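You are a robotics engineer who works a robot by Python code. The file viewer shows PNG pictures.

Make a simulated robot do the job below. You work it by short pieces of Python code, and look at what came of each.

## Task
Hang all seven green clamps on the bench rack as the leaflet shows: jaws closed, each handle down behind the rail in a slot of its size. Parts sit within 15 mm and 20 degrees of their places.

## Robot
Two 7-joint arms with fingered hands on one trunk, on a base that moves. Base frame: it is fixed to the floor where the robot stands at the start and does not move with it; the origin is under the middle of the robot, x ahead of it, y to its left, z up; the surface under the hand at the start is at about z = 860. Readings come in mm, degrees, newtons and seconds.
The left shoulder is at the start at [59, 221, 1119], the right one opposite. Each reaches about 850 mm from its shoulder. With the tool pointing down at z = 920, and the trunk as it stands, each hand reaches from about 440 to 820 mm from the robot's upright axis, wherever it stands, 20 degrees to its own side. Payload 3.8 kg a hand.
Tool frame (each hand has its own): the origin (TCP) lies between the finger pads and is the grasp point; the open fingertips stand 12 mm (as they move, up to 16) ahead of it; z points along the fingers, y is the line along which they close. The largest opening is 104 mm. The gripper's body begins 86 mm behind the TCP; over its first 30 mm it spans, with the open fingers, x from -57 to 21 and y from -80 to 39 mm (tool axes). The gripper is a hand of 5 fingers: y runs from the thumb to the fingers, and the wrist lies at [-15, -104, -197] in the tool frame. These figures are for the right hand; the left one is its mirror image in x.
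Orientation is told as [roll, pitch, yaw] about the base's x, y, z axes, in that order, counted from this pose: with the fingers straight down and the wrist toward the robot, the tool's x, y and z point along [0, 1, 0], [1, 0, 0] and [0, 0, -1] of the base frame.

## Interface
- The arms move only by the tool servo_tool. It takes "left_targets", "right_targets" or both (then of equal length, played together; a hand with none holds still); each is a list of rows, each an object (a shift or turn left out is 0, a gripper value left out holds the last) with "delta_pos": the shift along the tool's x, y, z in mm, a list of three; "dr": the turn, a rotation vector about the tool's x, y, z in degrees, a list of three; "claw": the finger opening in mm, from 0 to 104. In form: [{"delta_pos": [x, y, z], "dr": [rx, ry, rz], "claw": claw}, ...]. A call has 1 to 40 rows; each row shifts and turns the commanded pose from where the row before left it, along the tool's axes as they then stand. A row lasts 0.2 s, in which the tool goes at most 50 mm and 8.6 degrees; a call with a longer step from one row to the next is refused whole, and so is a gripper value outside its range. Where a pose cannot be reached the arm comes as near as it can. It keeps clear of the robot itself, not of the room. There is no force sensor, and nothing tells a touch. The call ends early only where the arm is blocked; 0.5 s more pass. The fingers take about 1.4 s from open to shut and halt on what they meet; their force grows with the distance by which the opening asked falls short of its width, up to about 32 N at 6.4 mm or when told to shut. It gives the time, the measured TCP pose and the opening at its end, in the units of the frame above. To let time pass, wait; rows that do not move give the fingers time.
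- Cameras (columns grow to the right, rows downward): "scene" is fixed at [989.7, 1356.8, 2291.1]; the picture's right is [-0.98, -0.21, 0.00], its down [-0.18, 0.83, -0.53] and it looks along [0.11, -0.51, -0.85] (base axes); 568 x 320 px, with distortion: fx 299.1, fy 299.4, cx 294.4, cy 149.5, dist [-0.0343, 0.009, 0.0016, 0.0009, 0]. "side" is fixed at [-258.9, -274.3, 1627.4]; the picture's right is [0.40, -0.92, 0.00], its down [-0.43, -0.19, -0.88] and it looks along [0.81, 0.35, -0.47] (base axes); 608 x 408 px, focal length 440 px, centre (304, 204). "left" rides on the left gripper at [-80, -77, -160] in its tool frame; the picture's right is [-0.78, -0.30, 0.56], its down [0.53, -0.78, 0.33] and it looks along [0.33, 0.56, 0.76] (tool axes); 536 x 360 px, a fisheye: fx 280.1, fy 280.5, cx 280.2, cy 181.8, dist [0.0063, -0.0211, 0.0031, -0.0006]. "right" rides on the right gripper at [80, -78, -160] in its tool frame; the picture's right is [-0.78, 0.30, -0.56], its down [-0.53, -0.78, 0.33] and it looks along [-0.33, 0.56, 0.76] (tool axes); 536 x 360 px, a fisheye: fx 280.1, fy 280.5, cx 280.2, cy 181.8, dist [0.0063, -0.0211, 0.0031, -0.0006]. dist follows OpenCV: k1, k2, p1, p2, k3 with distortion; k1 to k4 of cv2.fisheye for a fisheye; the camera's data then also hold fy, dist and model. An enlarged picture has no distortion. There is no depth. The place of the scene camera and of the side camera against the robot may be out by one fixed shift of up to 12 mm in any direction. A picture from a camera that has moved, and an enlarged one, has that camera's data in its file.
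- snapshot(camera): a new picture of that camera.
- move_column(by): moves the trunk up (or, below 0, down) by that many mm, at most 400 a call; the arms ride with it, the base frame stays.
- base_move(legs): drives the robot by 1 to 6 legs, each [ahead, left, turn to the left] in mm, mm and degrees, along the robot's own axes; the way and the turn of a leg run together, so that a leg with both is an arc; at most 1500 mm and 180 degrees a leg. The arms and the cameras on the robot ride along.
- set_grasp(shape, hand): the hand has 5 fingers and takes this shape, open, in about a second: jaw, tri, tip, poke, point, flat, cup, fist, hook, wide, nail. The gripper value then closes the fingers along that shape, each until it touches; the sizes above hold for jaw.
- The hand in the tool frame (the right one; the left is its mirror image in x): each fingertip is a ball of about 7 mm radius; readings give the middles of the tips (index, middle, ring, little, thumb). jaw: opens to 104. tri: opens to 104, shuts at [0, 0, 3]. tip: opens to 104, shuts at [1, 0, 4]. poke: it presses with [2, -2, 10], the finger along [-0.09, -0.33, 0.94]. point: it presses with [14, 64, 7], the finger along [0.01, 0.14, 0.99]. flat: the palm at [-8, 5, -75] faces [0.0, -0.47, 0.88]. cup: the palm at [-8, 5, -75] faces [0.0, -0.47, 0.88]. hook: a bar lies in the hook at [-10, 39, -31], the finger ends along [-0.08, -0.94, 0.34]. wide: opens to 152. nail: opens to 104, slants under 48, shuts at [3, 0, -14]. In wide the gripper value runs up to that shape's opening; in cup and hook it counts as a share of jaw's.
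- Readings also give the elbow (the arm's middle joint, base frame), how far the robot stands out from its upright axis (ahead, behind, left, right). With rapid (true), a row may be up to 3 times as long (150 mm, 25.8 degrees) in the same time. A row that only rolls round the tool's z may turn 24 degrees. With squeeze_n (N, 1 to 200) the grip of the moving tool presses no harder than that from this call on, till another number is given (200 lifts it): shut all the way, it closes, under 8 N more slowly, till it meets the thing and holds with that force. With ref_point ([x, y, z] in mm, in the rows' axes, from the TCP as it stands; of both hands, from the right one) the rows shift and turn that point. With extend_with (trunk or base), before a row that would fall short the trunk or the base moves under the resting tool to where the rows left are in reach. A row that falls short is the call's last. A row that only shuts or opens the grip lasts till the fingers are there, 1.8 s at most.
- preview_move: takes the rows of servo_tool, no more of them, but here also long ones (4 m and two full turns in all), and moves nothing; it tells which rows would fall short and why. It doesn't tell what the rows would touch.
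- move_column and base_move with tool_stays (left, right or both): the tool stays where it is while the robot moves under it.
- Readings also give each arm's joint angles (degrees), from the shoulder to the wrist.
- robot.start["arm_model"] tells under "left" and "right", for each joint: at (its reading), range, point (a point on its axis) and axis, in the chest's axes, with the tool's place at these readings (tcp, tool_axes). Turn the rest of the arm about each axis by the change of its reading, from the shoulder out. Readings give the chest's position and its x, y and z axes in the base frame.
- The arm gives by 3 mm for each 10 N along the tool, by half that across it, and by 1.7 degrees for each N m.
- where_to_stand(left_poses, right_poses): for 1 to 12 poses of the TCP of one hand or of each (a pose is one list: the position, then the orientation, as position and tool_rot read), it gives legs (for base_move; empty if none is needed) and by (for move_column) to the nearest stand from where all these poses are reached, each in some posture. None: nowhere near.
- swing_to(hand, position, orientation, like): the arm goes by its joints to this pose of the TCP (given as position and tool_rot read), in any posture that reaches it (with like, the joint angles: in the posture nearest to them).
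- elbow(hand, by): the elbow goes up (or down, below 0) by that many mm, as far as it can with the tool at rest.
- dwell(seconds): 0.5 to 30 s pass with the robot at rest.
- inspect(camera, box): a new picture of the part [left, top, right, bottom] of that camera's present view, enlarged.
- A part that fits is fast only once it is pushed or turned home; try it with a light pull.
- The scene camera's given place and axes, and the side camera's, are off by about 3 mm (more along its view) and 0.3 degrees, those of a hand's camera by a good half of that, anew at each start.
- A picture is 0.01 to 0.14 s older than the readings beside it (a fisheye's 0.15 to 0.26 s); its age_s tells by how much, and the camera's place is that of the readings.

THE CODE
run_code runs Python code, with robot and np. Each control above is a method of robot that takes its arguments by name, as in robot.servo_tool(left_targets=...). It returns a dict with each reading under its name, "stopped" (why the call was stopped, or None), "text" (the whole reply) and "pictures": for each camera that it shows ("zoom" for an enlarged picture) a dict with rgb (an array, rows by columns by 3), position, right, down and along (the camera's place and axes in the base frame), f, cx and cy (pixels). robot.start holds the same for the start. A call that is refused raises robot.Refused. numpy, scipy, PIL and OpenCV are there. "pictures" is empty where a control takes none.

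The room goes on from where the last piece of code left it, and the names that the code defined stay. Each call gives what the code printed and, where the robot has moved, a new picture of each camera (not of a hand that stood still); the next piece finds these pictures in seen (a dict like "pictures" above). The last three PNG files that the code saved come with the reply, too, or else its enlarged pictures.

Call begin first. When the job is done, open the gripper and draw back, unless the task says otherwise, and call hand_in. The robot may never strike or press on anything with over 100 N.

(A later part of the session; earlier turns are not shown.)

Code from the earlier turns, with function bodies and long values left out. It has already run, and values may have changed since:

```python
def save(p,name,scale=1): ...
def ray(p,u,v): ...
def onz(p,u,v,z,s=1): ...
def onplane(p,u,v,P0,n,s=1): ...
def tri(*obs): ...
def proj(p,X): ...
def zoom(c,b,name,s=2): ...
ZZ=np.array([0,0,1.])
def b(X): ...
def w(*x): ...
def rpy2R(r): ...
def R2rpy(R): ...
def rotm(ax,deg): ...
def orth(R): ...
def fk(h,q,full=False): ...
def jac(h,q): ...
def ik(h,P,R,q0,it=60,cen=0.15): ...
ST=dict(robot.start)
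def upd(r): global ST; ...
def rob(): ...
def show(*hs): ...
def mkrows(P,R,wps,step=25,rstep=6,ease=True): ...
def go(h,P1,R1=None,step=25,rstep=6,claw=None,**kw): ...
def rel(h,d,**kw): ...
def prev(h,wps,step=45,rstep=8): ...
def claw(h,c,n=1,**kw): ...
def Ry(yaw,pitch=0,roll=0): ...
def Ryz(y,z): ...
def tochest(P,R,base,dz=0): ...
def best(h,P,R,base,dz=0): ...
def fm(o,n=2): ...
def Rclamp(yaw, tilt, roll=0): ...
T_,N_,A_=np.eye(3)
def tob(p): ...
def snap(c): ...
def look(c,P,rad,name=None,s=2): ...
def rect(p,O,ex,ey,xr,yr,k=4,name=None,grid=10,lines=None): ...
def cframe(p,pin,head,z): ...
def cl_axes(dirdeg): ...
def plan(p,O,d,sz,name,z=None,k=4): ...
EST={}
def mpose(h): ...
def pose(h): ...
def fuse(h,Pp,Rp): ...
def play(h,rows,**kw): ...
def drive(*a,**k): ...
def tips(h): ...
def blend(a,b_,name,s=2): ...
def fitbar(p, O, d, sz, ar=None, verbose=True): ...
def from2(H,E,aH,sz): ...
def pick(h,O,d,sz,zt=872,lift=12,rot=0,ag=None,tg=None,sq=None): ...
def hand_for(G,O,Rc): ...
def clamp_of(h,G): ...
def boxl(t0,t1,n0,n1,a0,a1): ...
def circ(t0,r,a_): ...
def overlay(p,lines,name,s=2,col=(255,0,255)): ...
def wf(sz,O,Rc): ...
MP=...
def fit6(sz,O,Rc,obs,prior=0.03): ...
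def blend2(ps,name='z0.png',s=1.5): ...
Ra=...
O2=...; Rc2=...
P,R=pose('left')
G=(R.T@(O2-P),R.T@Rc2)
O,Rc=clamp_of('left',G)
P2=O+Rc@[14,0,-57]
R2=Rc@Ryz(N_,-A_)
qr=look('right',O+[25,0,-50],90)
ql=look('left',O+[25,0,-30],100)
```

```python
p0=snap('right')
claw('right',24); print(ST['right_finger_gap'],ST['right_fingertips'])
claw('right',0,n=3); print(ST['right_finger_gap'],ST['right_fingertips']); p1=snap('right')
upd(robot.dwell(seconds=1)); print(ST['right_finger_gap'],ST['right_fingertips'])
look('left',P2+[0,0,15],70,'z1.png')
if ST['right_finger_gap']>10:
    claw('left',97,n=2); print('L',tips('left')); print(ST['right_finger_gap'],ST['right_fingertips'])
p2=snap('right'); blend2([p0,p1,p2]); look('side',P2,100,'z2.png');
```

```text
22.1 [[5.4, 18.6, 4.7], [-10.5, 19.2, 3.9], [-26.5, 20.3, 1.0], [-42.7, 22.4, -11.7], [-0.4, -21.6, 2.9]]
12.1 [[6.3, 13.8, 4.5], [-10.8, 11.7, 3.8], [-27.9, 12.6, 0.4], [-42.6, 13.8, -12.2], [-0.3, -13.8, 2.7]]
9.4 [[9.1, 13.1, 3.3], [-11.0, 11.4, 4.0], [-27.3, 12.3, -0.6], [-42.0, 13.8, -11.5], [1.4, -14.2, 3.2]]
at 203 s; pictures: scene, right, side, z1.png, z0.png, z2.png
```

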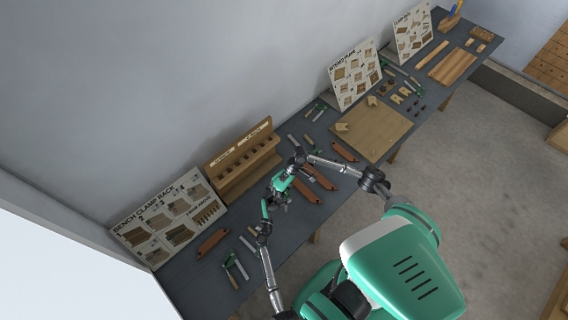

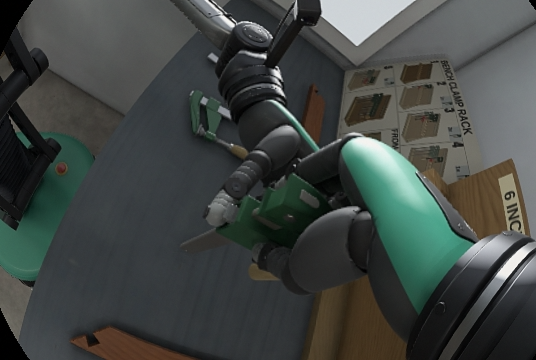

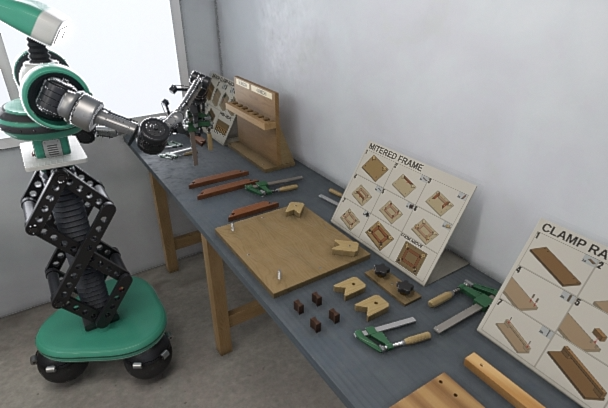

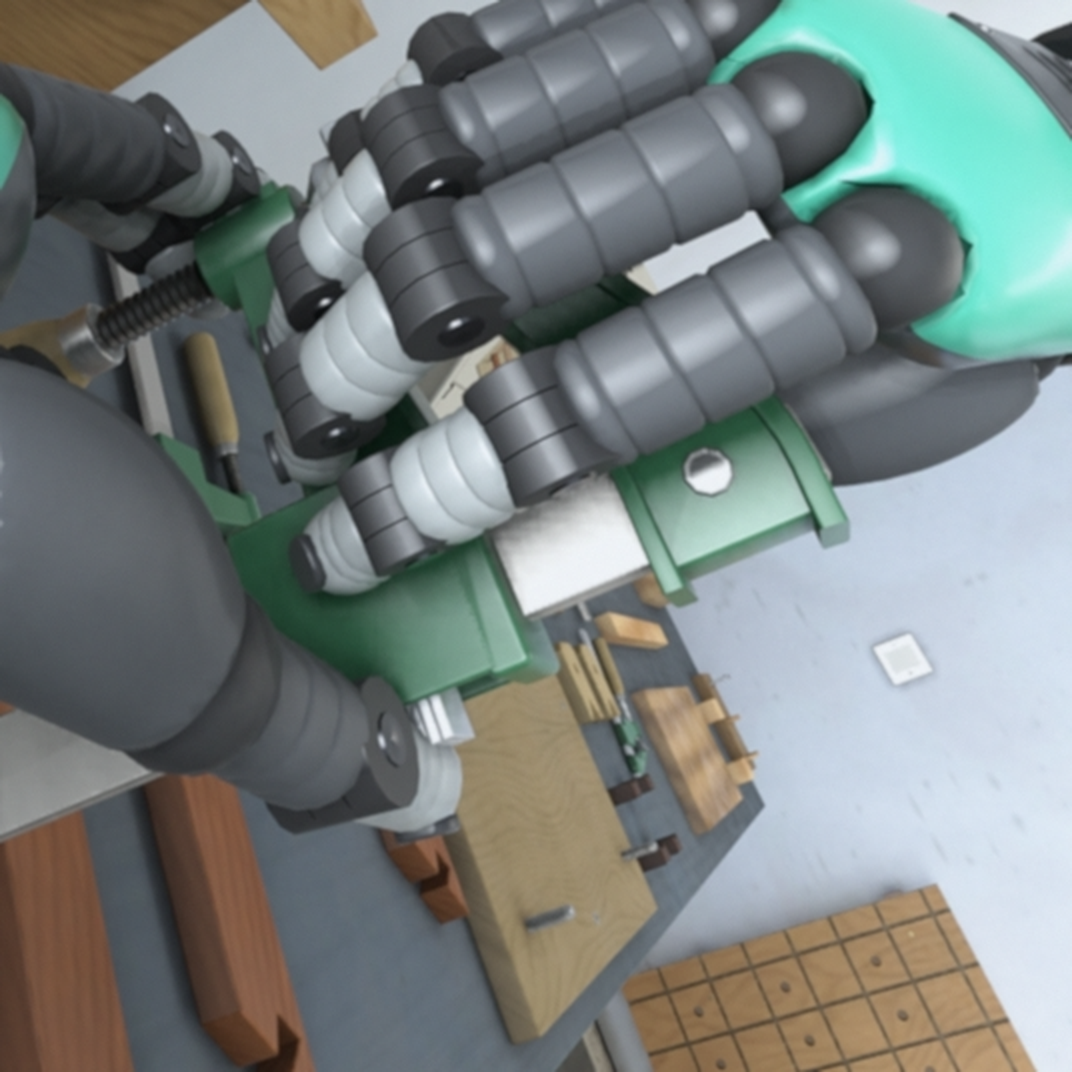

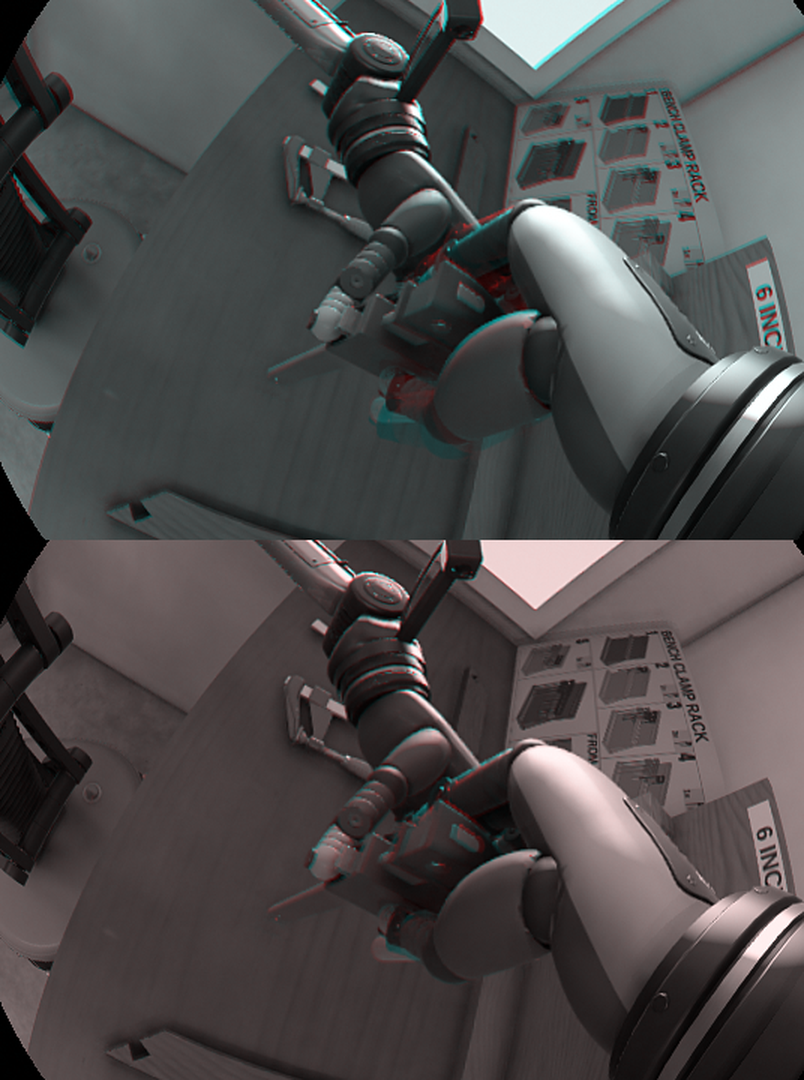

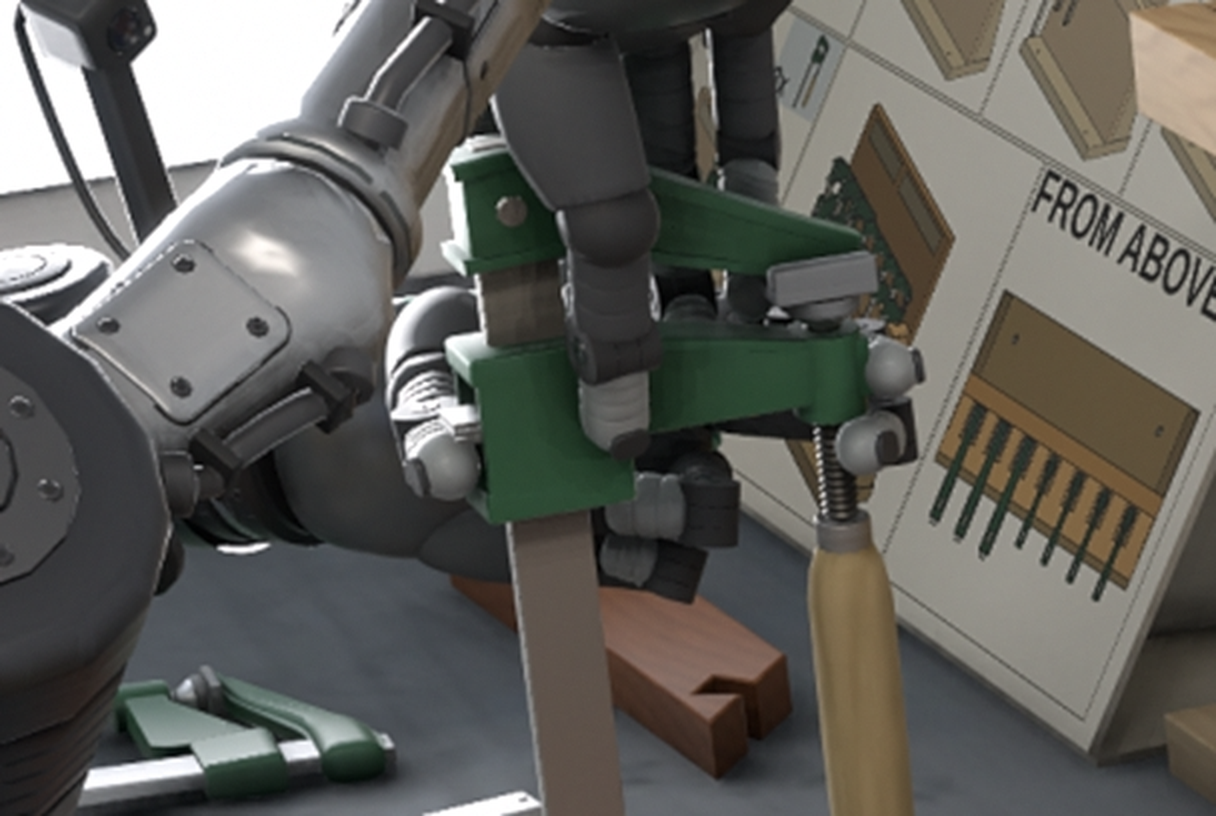

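```python
claw('right',0,n=4,squeeze_n=22); print(ST['t'],ST['right_finger_gap'],ST['right_fingertips']); p0=snap('right')
upd(robot.dwell(seconds=1.5)); print(ST['right_finger_gap'],ST['right_fingertips']); p1=snap('right')
claw('left',96,n=2); print('L',tips('left')); print(ST['right_finger_gap'],ST['right_fingertips'])
claw('left',104,n=3); print('L',tips('left')); print(ST['t'],ST['right_finger_gap'],ST['right_fingertips'])
p2=snap('right'); blend2([p0,p1,p2]); look('side',P2-[0,0,50],150,'z2.png');
```

```text
203.7 10.2 [[6.3, 14.1, 4.3], [-12.0, 11.2, 3.9], [-27.3, 12.3, -0.6], [-41.5, 15.4, -12.0], [-0.3, -15.3, 2.8]]
9.9 [[4.9, 14.4, 3.4], [-12.0, 11.2, 3.9], [-27.3, 12.3, -0.6], [-42.7, 14.2, -11.8], [-0.3, -15.3, 2.8]]
L gap 96.3 idx [-9.2, 58.7, 2.5] mid [8.8, 49.8, 6.0] th [1.1, -56.1, 1.4]
9.8 [[4.9, 14.4, 3.4], [-10.8, 11.0, 3.9], [-27.3, 12.3, -0.6], [-42.5, 13.1, -11.9], [-0.3, -15.3, 2.8]]
L gap 94.0 idx [-9.2, 58.7, 2.5] mid [10.4, 53.1, 5.1] th [0.9, -60.1, 0.6]
212.8 9.6 [[4.2, 15.2, 4.0], [-11.9, 11.2, 5.4], [-26.6, 9.0, -0.5], [-42.0, 11.3, -12.8], [-0.3, -14.4, 3.2]]
at 214 s; pictures: scene, side, z0.png, z2.png
```

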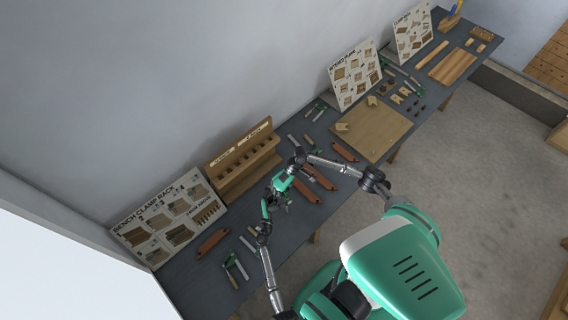

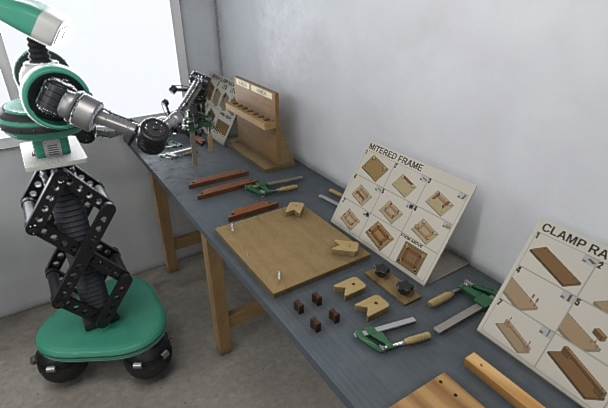

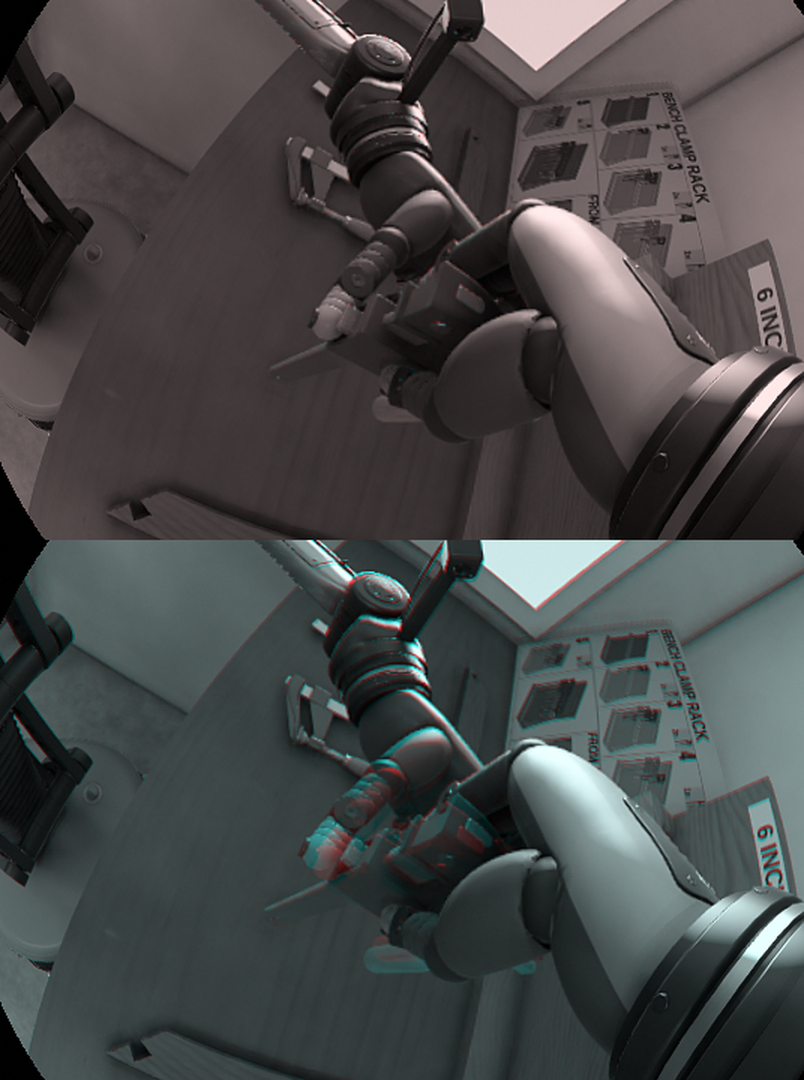

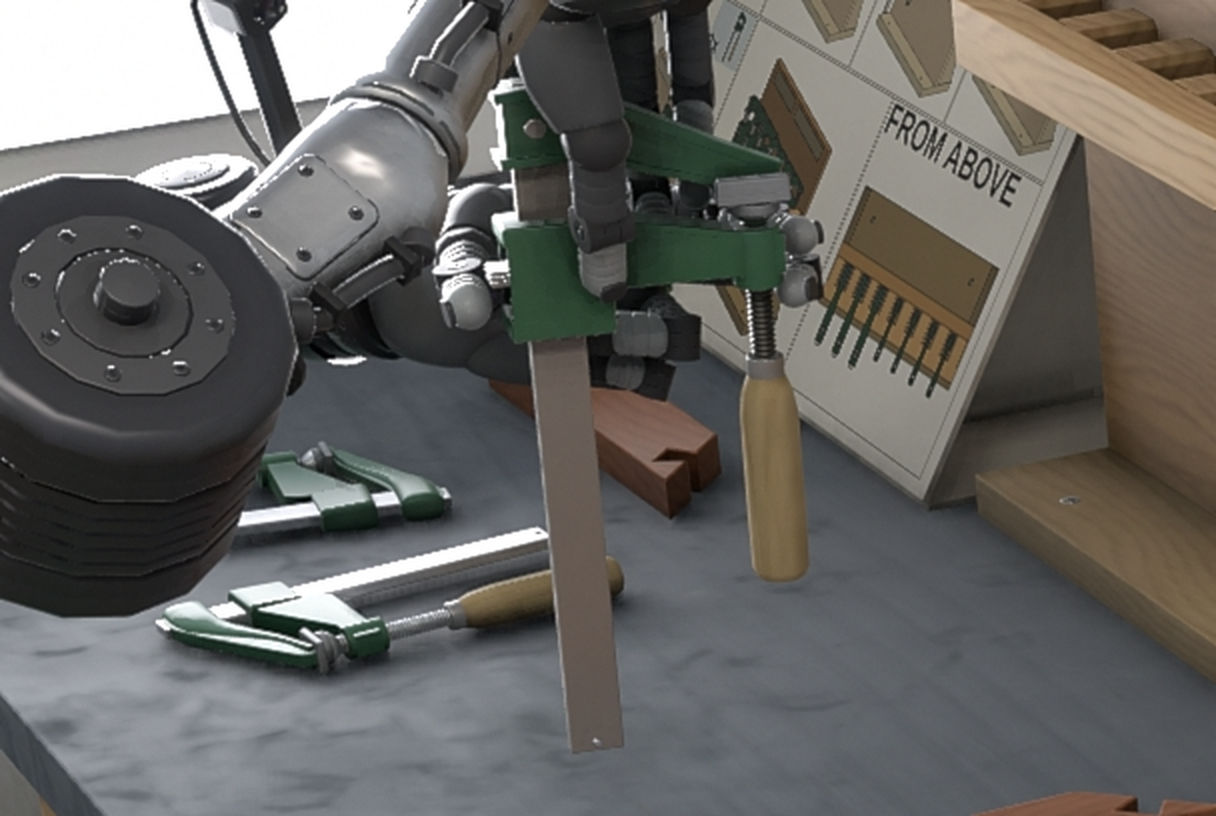

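```python
upd(robot.dwell(seconds=1)); print('L',tips('left')); p0=snap('right')
PL,RL=pose('left'); play('left',mkrows(PL,RL,[(PL+2.5*Rc[:,0],RL),(PL+2.5*Rc[:,0]+30*Rc[:,1],RL)],step=4)); print('L',tips('left'),'R',tips('right')); p1=snap('right')
rel('left',[0,60,0],step=15); upd(robot.dwell(seconds=3)); p2=snap('right'); print(ST['t'],ST['right_finger_gap'],ST['right_fingertips'])
blend2([p0,p1,p2],'z2.png')
qr=look('right',P2+[15,0,-60],90,'z0.png'); ql=look('left',P2+[15,0,-50],130,'z1.png')
```

```text
L gap 93.6 idx [-9.2, 58.7, 2.5] mid [9.3, 53.9, 3.9] th [0.9, -60.1, 0.6]
L gap 95.2 idx [-9.2, 58.7, 2.5] mid [8.8, 59.3, 4.4] th [0.5, -60.8, 1.4] R gap 9.5 idx [6.2, 14.0, 4.2] mid [-10.7, 10.9, 5.2] th [0.2, -14.5, 3.2]
224.0 9.5 [[6.2, 14.0, 4.2], [-10.7, 10.9, 5.2], [-28.5, 10.1, 0.2], [-42.0, 11.5, -12.5], [0.2, -14.5, 3.2]]
at 225 s; pictures: scene, left, side, z2.png, z0.png, z1.png
```

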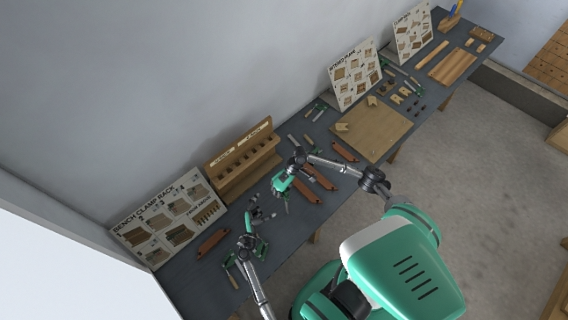

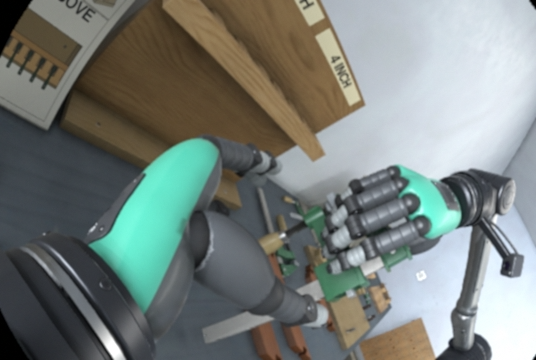

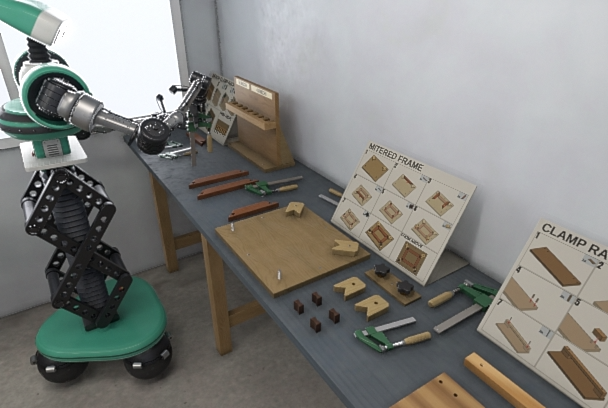

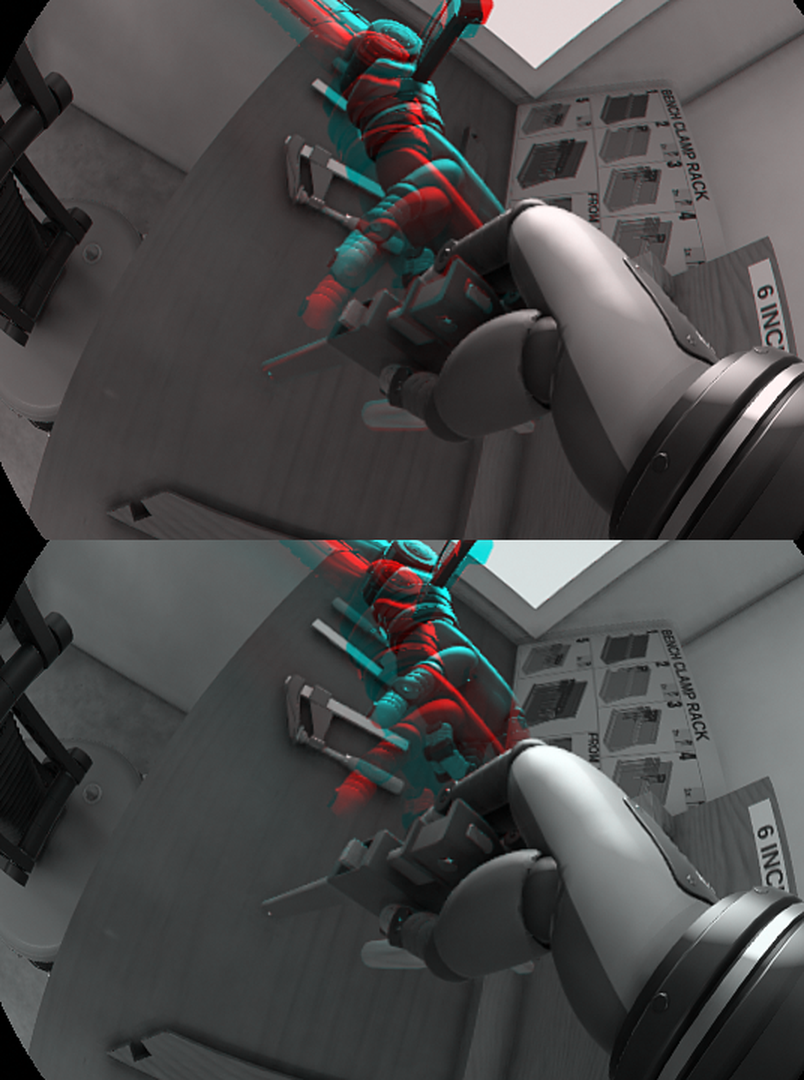

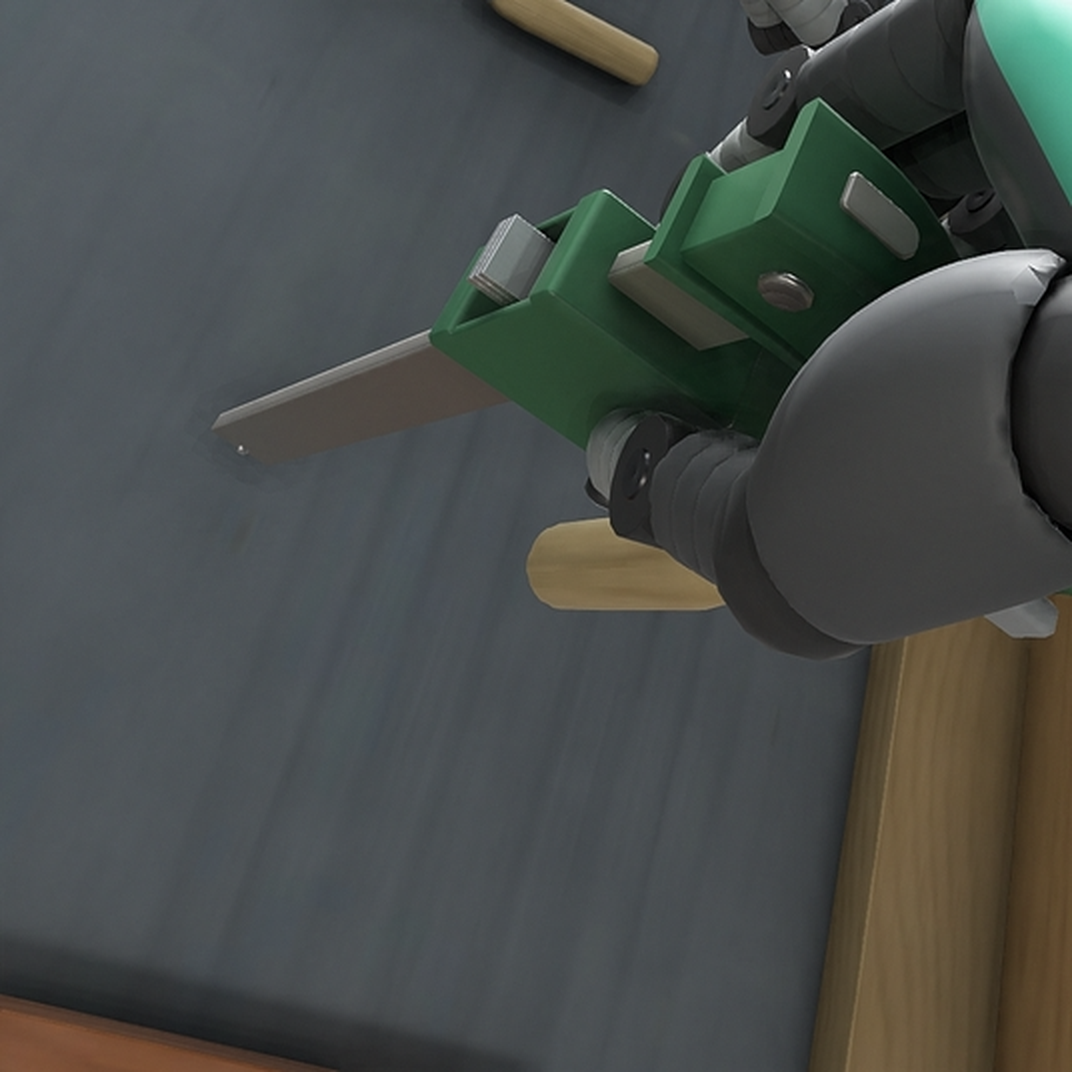

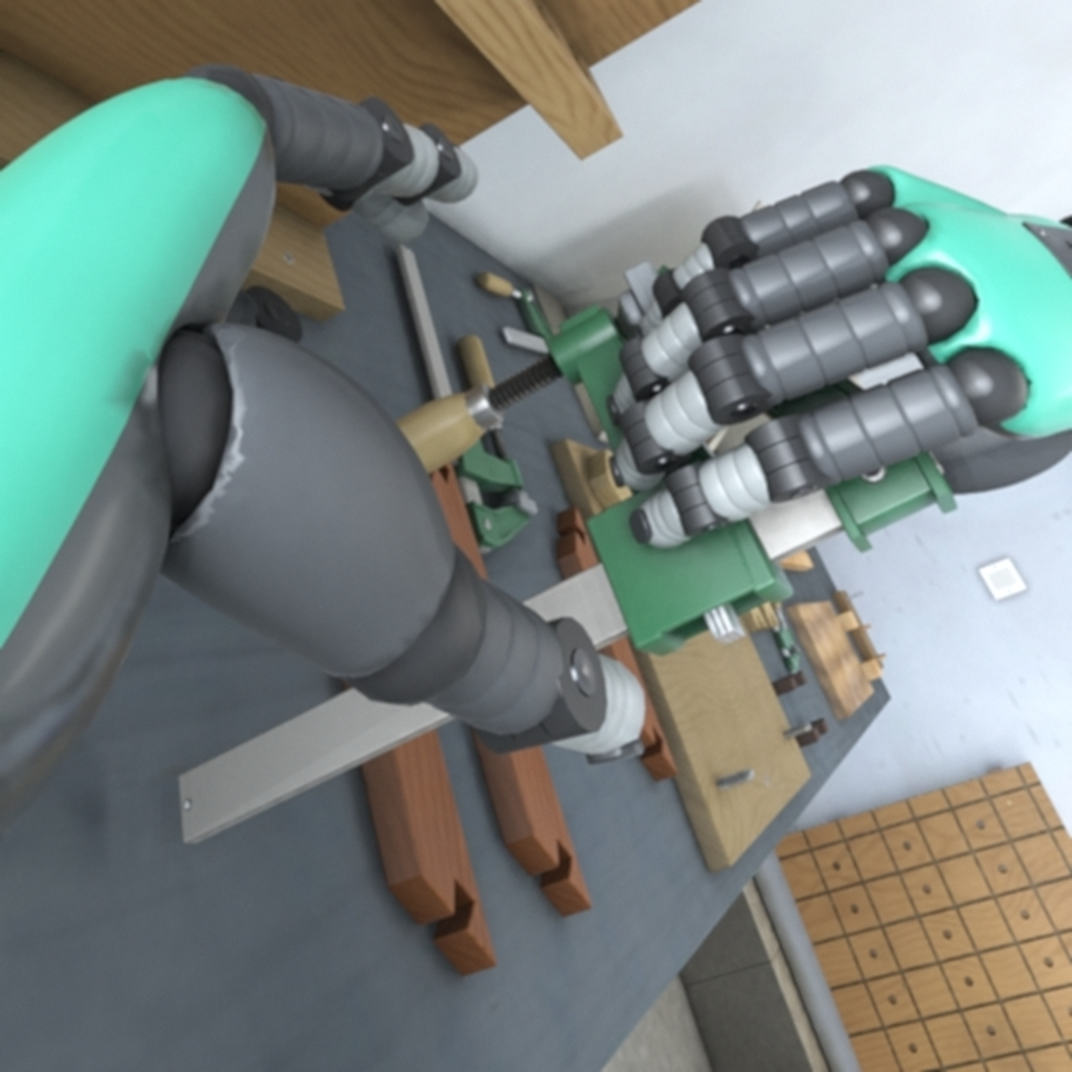

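```python
MP[6].update(hc=(71,0,-181))
O2,Rc2=fit6(6,O,Rc,[(qr,'top',880,216),(qr,'riv-',785,290),(qr,'pin-',242,450),(qr,'tab',510,260),(qr,'hc',570,565),(ql,'pin+',187,804),(ql,'tab',724,625),(ql,'fer',482,410),(ql,'bil+',589,521)],prior=0.01)
P,R=pose('right'); G2=(R.T@(O2-P),R.T@Rc2); print(G2[0]); pg=snap('right')
SLOT=[1484-50*i for i in range(7)]
def track(h,q,poses,base,dz=0):
    ms=[]
    for P,R in poses:
        Pc,Rc_=tochest(P,R,base,dz); q,e,m=ik(h,Pc,Rc_,q,it=25); ms.append(round(m) if e<3 else -99)
    return ms,q.round()
Pf,Rf=hand_for(G2,[774-71,SLOT[0],1145],np.eye(3)); print(Pf,R2rpy(Rf))
for dz in (0,60):
 for hd in (35,45,55):
  for dv in (0,60,120,180):
    base=(-5,SLOT[0]-dv,hd)
    print(dz,hd,dv,*track('right',ST['right_joint angles'],[(Pf+[-150,0,130],Rf),(Pf+[-70,0,130],Rf),(Pf+[0,0,130],Rf),(Pf+[0,0,60],Rf),(Pf,Rf)],base,dz))
```

```text
O [ 503.1 1329.8 1122. ] rpy [ 0.9  3.  -8.5] res [1.4 1.4 0.6 2.7 1.5 0.9 2.6 1.4 2.2]
[ 11.2   0.  -59.3]
[ 717.3 1484.  1086.4] [-3.   0.9 93.8]
0 35 0 [23, 22, 20, 27, 32] [ 75.  49. -57.  44.  99. -83. -69.]
0 35 60 [24, 24, 13, 28, 34] [ 77.  39. -55.  37.  94. -81. -67.]
0 35 120 [26, 26, -99, 9, 10] [ 85.  22. -51.  12.  86. -80. -74.]
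0 35 180 [27, 28, -99, -99, -99] [ 81.  23. -54.  25.  87. -76. -64.]
0 45 0 [38, 21, 18, 27, 34] [ 61.  69. -47.  60. 104. -81. -64.]
0 45 60 [27, 23, 21, 30, 36] [ 67.  61. -51.  56. 100. -79. -60.]
0 45 120 [26, 25, 24, 31, 37] [ 72.  52. -54.  49.  96. -78. -58.]
0 45 180 [26, 27, 9, -99, -99] [ 170.  -23.  -52.    2.   86. -115. -172.]
0 55 0 [32, 33, 20, 34, 42] [ 49.  91. -51.  69. 122. -71. -66.]
0 55 60 [38, 31, 19, 31, 40] [ 42.  79. -32.  68. 107. -75. -58.]
0 55 120 [34, 24, 21, 31, 39] [ 55.  70. -41.  63.  99. -76. -54.]
0 55 180 [28, 26, 24, 33, 40] [ 65.  61. -49.  55.  95. -75. -52.]
60 35 0 [30, 26, 24, 31, 36] [ 66.  47. -50.  42.  95. -79. -73.]
60 35 60 [30, 28, 26, 33, 33] [ 70.  37. -51.  35.  92. -78. -71.]
60 35 120 [30, 30, -99, 10, 9] [ 79.  22. -49.  11.  86. -75. -78.]
60 35 180 [31, 32, -99, -99, -99] [ 81.  15. -51.   7.  86. -72. -76.]
60 45 0 [39, 29, 22, 32, 38] [ 48.  65. -36.  58.  99. -77. -67.]
60 45 60 [36, 28, 25, 33, 39] [ 55.  58. -41.  55.  95. -76. -64.]
60 45 120 [32, 30, 28, 35, 41] [ 62.  49. -46.  48.  92. -74. -62.]
60 45 180 [32, 31, 29, 34, 32] [ 70.  38. -48.  34.  87. -73. -64.]
60 55 0 [30, 42, 32, 43, 37] [ 55.  90. -66.  68. 127. -64. -72.]
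60 55 60 [35, 44, 29, 40, 47] [ 33.  78. -32.  66. 109. -68. -63.]
60 55 120 [38, 33, 26, 36, 42] [ 42.  66. -30.  62.  95. -73. -57.]
60 55 180 [36, 31, 29, 37, 43] [ 54.  58. -39.  54.  91. -72. -56.]
at 227 s; pictures: none, as the robot has not moved
```

```python
def relpose(x,y,z,R):
    c=rob(); Rb=rotm(ZZ,c[2]); return np.array([c[0],c[1],0])+Rb@[x,y,z],Rb@R
RLH=Rclamp(-5,0)@Ryz(T_,-N_)
go('left',*relpose(430,110,1100,RLH),step=25)
print(prev('right',[([545,1360,1216],Rf)]))
go('right',[545,1360,1216],Rf,step=15,rstep=3); show()
c=rob(); d=rotm(ZZ,-50)@np.array([-10-c[0],1414-c[1],0])
r=upd(robot.base_move(legs=[[0,0,50-float(c[2])],[float(d[0]),float(d[1]),0]],tool_stays='right')); EST.clear(); show()
p=snap('right'); blend(pg,p,'z0.png'); print(ST['right_finger_gap'],ST['right_fingertips'])
```

```text
every row is in reach
right fingertips at the last pose, as now bent (base frame): [[1200.0, 858.0, 1211.0], [1215.0, 846.0, 1211.0], [1228.0, 836.0, 1217.0], [1240.0, 830.0, 1231.0], [1192.0, 829.0, 1213.0]]
t 234.3 robot [  15.  1378.9   -0.1] chest [   0.1 1378.2 1277.8] travel [-348.0, 108.0] out [589.0, 382.0, 497.0, 354.0]
left [ 445.4 1487.9 1099.8] rpy [-90.    0.1  -5.1] gap 95.2 q [ -4.  44.  -7. 115. 122. -37.  14.] elbow [  49. 1800. 1060.]
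right [ 545.  1360.1 1215.5] rpy [-3.   0.9 93.7] gap 8.5 q [ 80.  14. -42.  69.  85. -99. -45.] elbow [ 323. 1108. 1240.]
t 239.8 robot [  18.4 1378.1   33.6] chest [   2.1 1366.5 1276.4] travel [-348.0, 109.0] out [505.0, 366.0, 498.0, 557.0]
left [ 311.4 1706.  1100.8] rpy [-90.1   0.2  28.8] gap 95.2 q [ -4.  44.  -7. 115. 122. -37.  14.] elbow [-192. 1743. 1061.]
right [ 545.1 1360.7 1214.7] rpy [-2.7  1.1 93.8] gap 8.4 q [ 51.  65. -15. 105.  98. -97. -28.] elbow [ 399. 1054. 1210.]
8.4 [[6.3, 14.3, 3.1], [-12.4, 10.6, 5.3], [-25.8, 9.3, -0.8], [-41.9, 6.3, -12.7], [1.5, -15.0, 2.6]]
at 240 s; pictures: scene, right, left, side, z0.png
```

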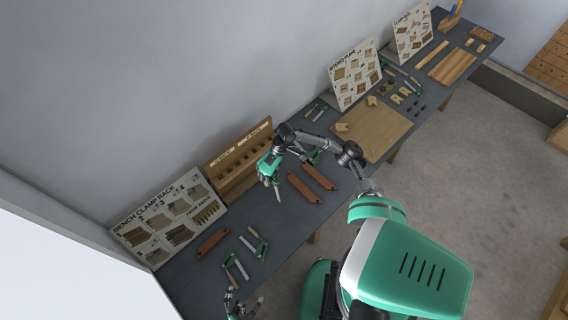

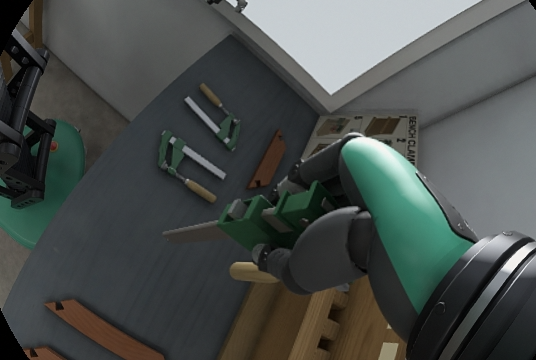

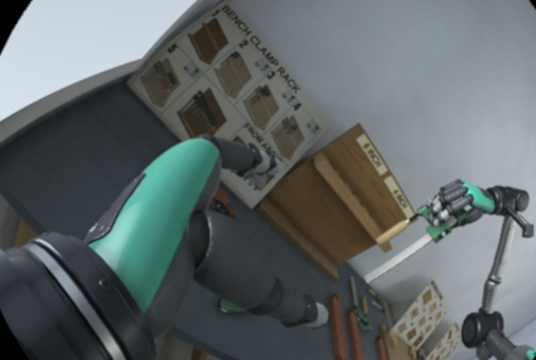

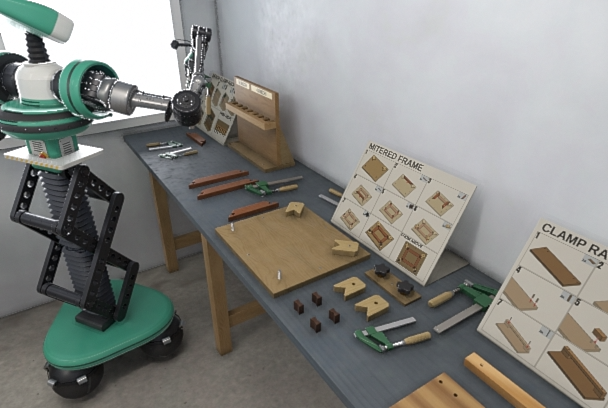

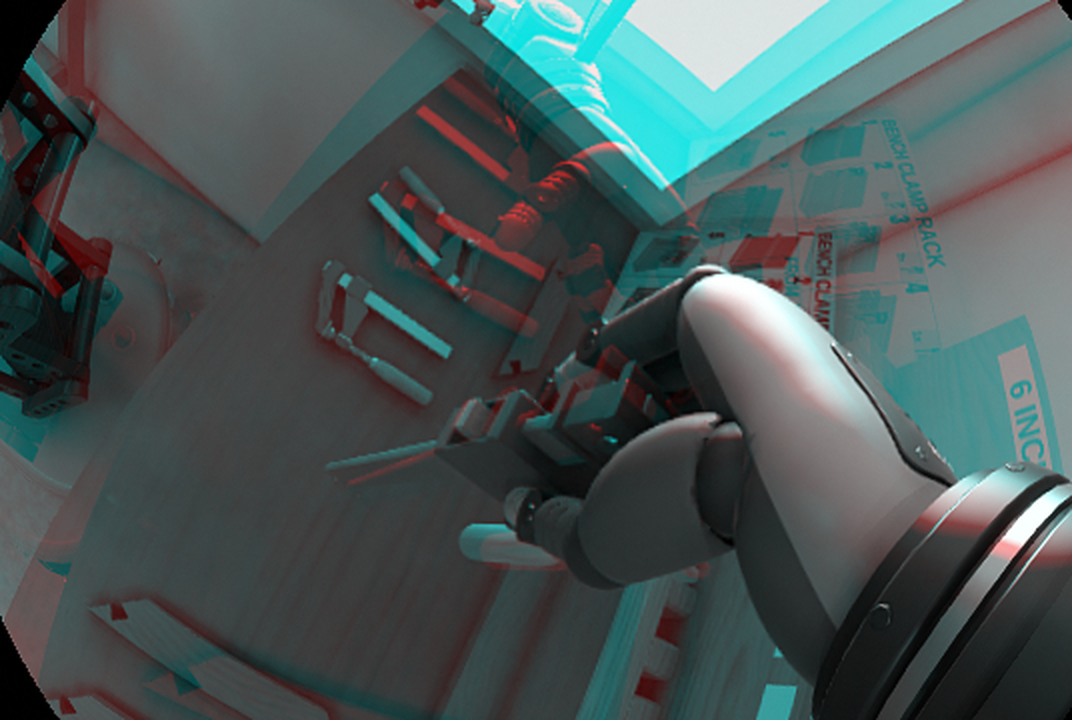

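```python
print(r['text'][:400],'...',r['text'][-300:]); print([k for k in r.keys()])
P,R=pose('right'); O,Rc=clamp_of('right',G2)
qr=look('right',P+[15,0,-60],90); overlay(qr,wf(6,O,Rc),'z0.png'); ql=look('left',P+[15,0,-60],140); overlay(ql,wf(6,O,Rc),'z1.png'); look('side',P-[0,0,50],150,'z2.png');
```

```text
t: 239.8
left_position: [1192.5, 1259.1, 1100.8]
left_tool_rot: [-90.1, 0.2, -4.3]
left_finger_gap: 95.2
left_shape: tri
left_fingertips: [[-9.2, 58.7, 2.5], [8.8, 59.5, 4.0], [24.9, -7.1, -56.0], [37.1, -9.7, -60.7], [0.5, -60.8, 1.4]]
left_joint angles: [-4.0, 43.8, -6.8, 115.3, 121.6, -36.6, 13.9]
left_elbow: [791.1, 1564.5, 1061.3]
right_position: [1199.7, 842.2, 1214.7]
right_tool_rot: [-2.7, ... bow: [910.1, 665.3, 1210.4]
trunk travel left (down, up): [-348.0, 109.0]
robot x, y, heading: [768.0, 1144.4, 0.5]
stands out: [505.0, 366.0, 498.0, 557.0]
chest position: [748.0, 1143.6, 1276.4]
chest axes: [[0.9994, 0.0094, -0.0331], [-0.0094, 1.0, 0.0003], [0.0331, 0.0, 0.9995]]
cut short: leg 1
['stopped', 'text', 't', 'left_position', 'left_tool_rot', 'left_finger_gap', 'left_shape', 'left_fingertips', 'left_joint angles', 'left_elbow', 'right_position', 'right_tool_rot', 'right_finger_gap', 'right_shape', 'right_fingertips', 'right_joint angles', 'right_elbow', 'trunk travel left (down, up)', 'robot x, y, heading', 'stands out', 'chest position', 'chest axes', 'cut short', 'pictures']
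at 243 s; pictures: z0.png, z1.png, z2.png
```

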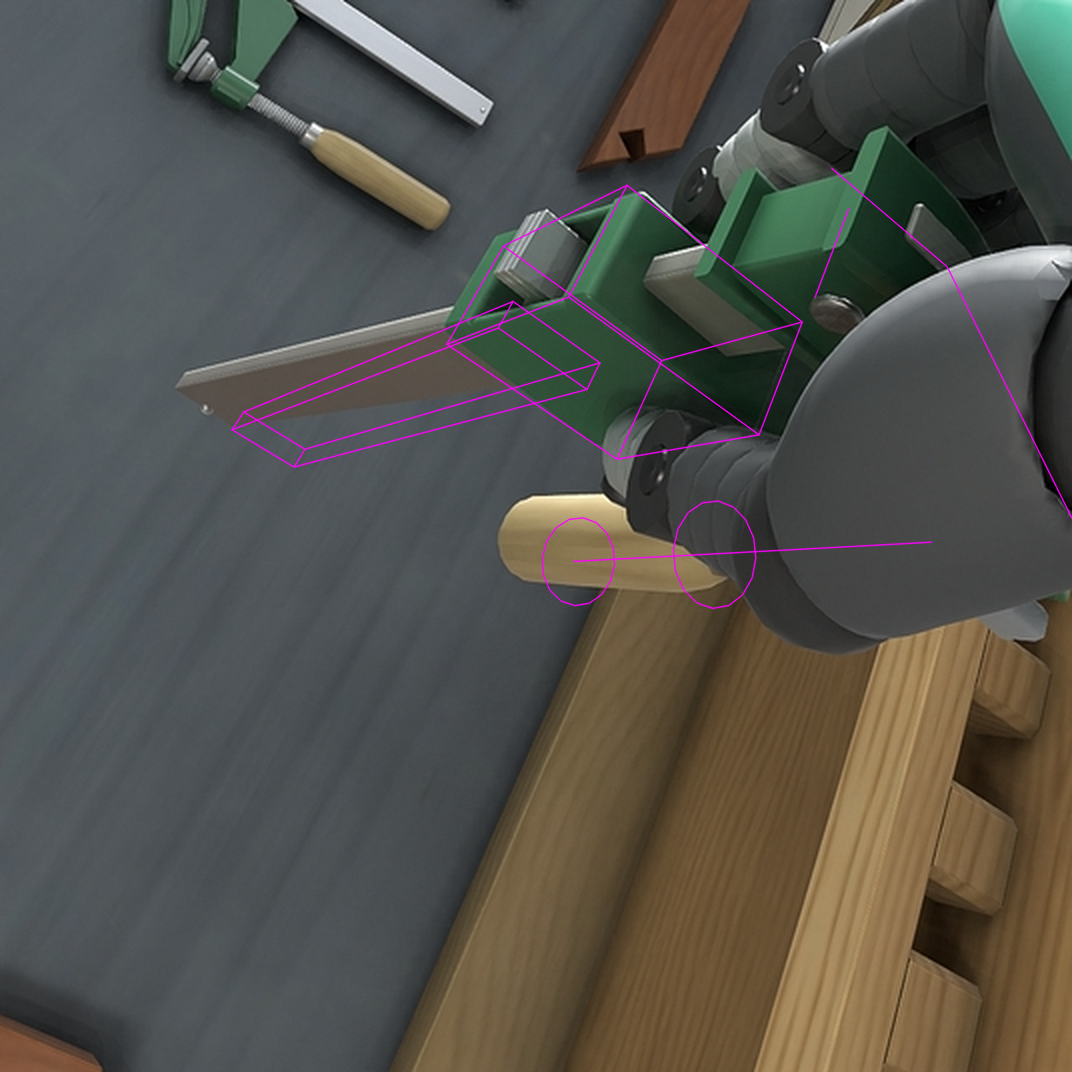

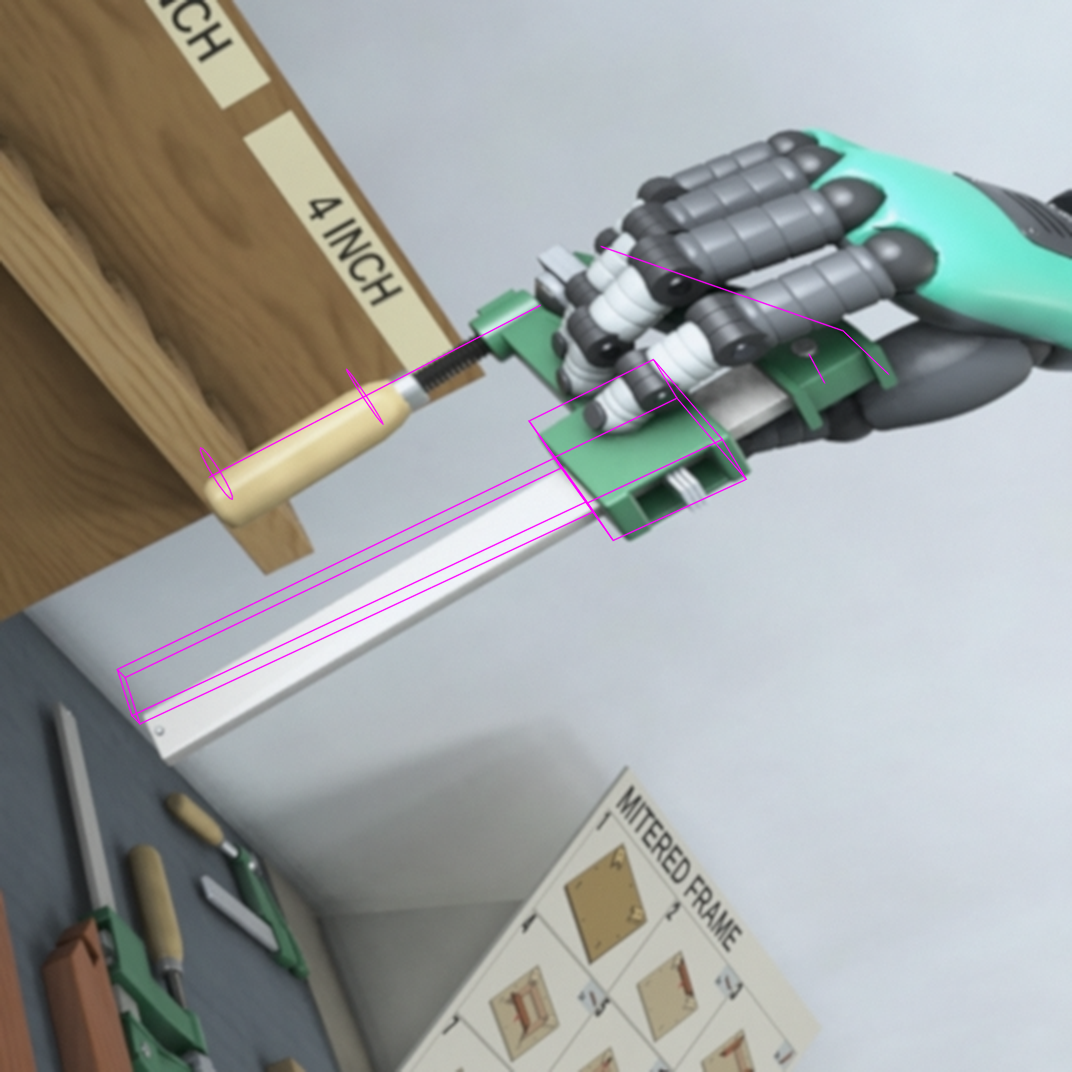

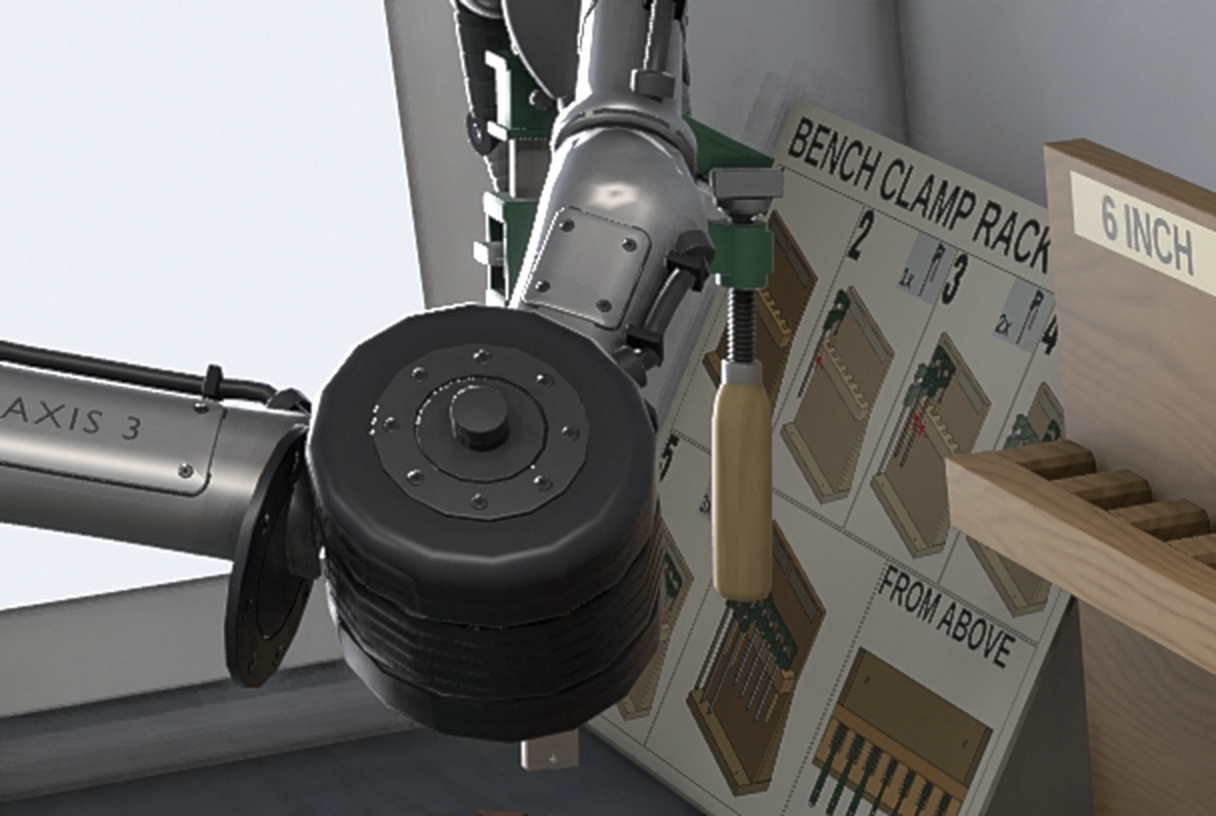

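```python
O2,Rc2=fit6(6,O,Rc,[(qr,'riv-',836,313),(qr,'pin-',207,409),(qr,'tab',528,252),(qr,'hc',537,538),(ql,'pin+',160,731),(ql,'tab',687,489),(ql,'fer',412,391),(ql,'riv+',803,346),(ql,'hc',231,500)],prior=0.01)
P,R=pose('right'); G2=(R.T@(O2-P),R.T@Rc2); pg=snap('right')
r=drive(0,1420,48,turn_first=True); print(r.get('cut short')); 
Pf,Rf=hand_for(G2,[774-71,SLOT[0],1145],np.eye(3)); print(Pf,R2rpy(Rf))
wp=[(Pf+[-60,0,135],Rf),(Pf+[0,0,135],Rf),(Pf,Rf)]; print(prev('right',wp))
go('right',*wp[0],step=15,rstep=3); show('right'); print(ST['right_finger_gap'],ST['right_fingertips'])
P,R=pose('right'); O,Rc=clamp_of('right',G2)
def rackwf(k,top=1073,u0=758,u1=790,dv=0):
    hw=12.5 if k<3 else 10.2; v=SLOT[k]+dv
    return [[(u0,v-hw,top),(u1,v-hw,top),(u1,v+hw,top),(u0,v+hw,top),(u0,v-hw,top)]]
RW=sum([rackwf(k) for k in range(7)],[])+[[(739,1145,1073),(739,1523,1073),(790,1523,1073)]]
qr=look('right',P+[40,0,-90],100); overlay(qr,wf(6,O,Rc)+RW,'z0.png'); ql=look('left',P+[45,0,-80],140); overlay(ql,wf(6,O,Rc)+RW,'z1.png'); look('scene',P+[50,0,-100],120,'z2.png');
```

```text
O [ 536.4 1360.1 1275.2] rpy [-0.2  6.  -0.9] res [1.4 0.8 1.4 1.2 1.5 2.5 0.7 1.3 2.1]
None
[ 718.  1484.9 1085.7] [-8.7  1.4 94.5]
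every row is in reach
right fingertips at the last pose, as now bent (base frame): [[1417.0, 868.0, 1081.0], [1429.0, 857.0, 1083.0], [1440.0, 847.0, 1091.0], [1453.0, 842.0, 1105.0], [1406.0, 840.0, 1084.0]]
t 251.5 robot [  -2.6 1415.5   48.3] chest [ -13.  1404.7 1276.6] travel [-348.0, 109.0] out [547.0, 365.0, 497.0, 557.0]
right [ 658.  1485.4 1221.1] rpy [-8.7  1.4 94.5] gap 8.9 q [ 59.  65. -17.  83.  86. -96. -41.] elbow [ 455. 1205. 1226.]
8.9 [[4.0, 14.1, 4.2], [-12.9, 10.2, 5.0], [-27.1, 8.9, 0.0], [-42.4, 9.4, -12.6], [0.1, -15.9, 2.4]]
at 253 s; pictures: scene, right, left, side, z0.png, z1.png, z2.png
```

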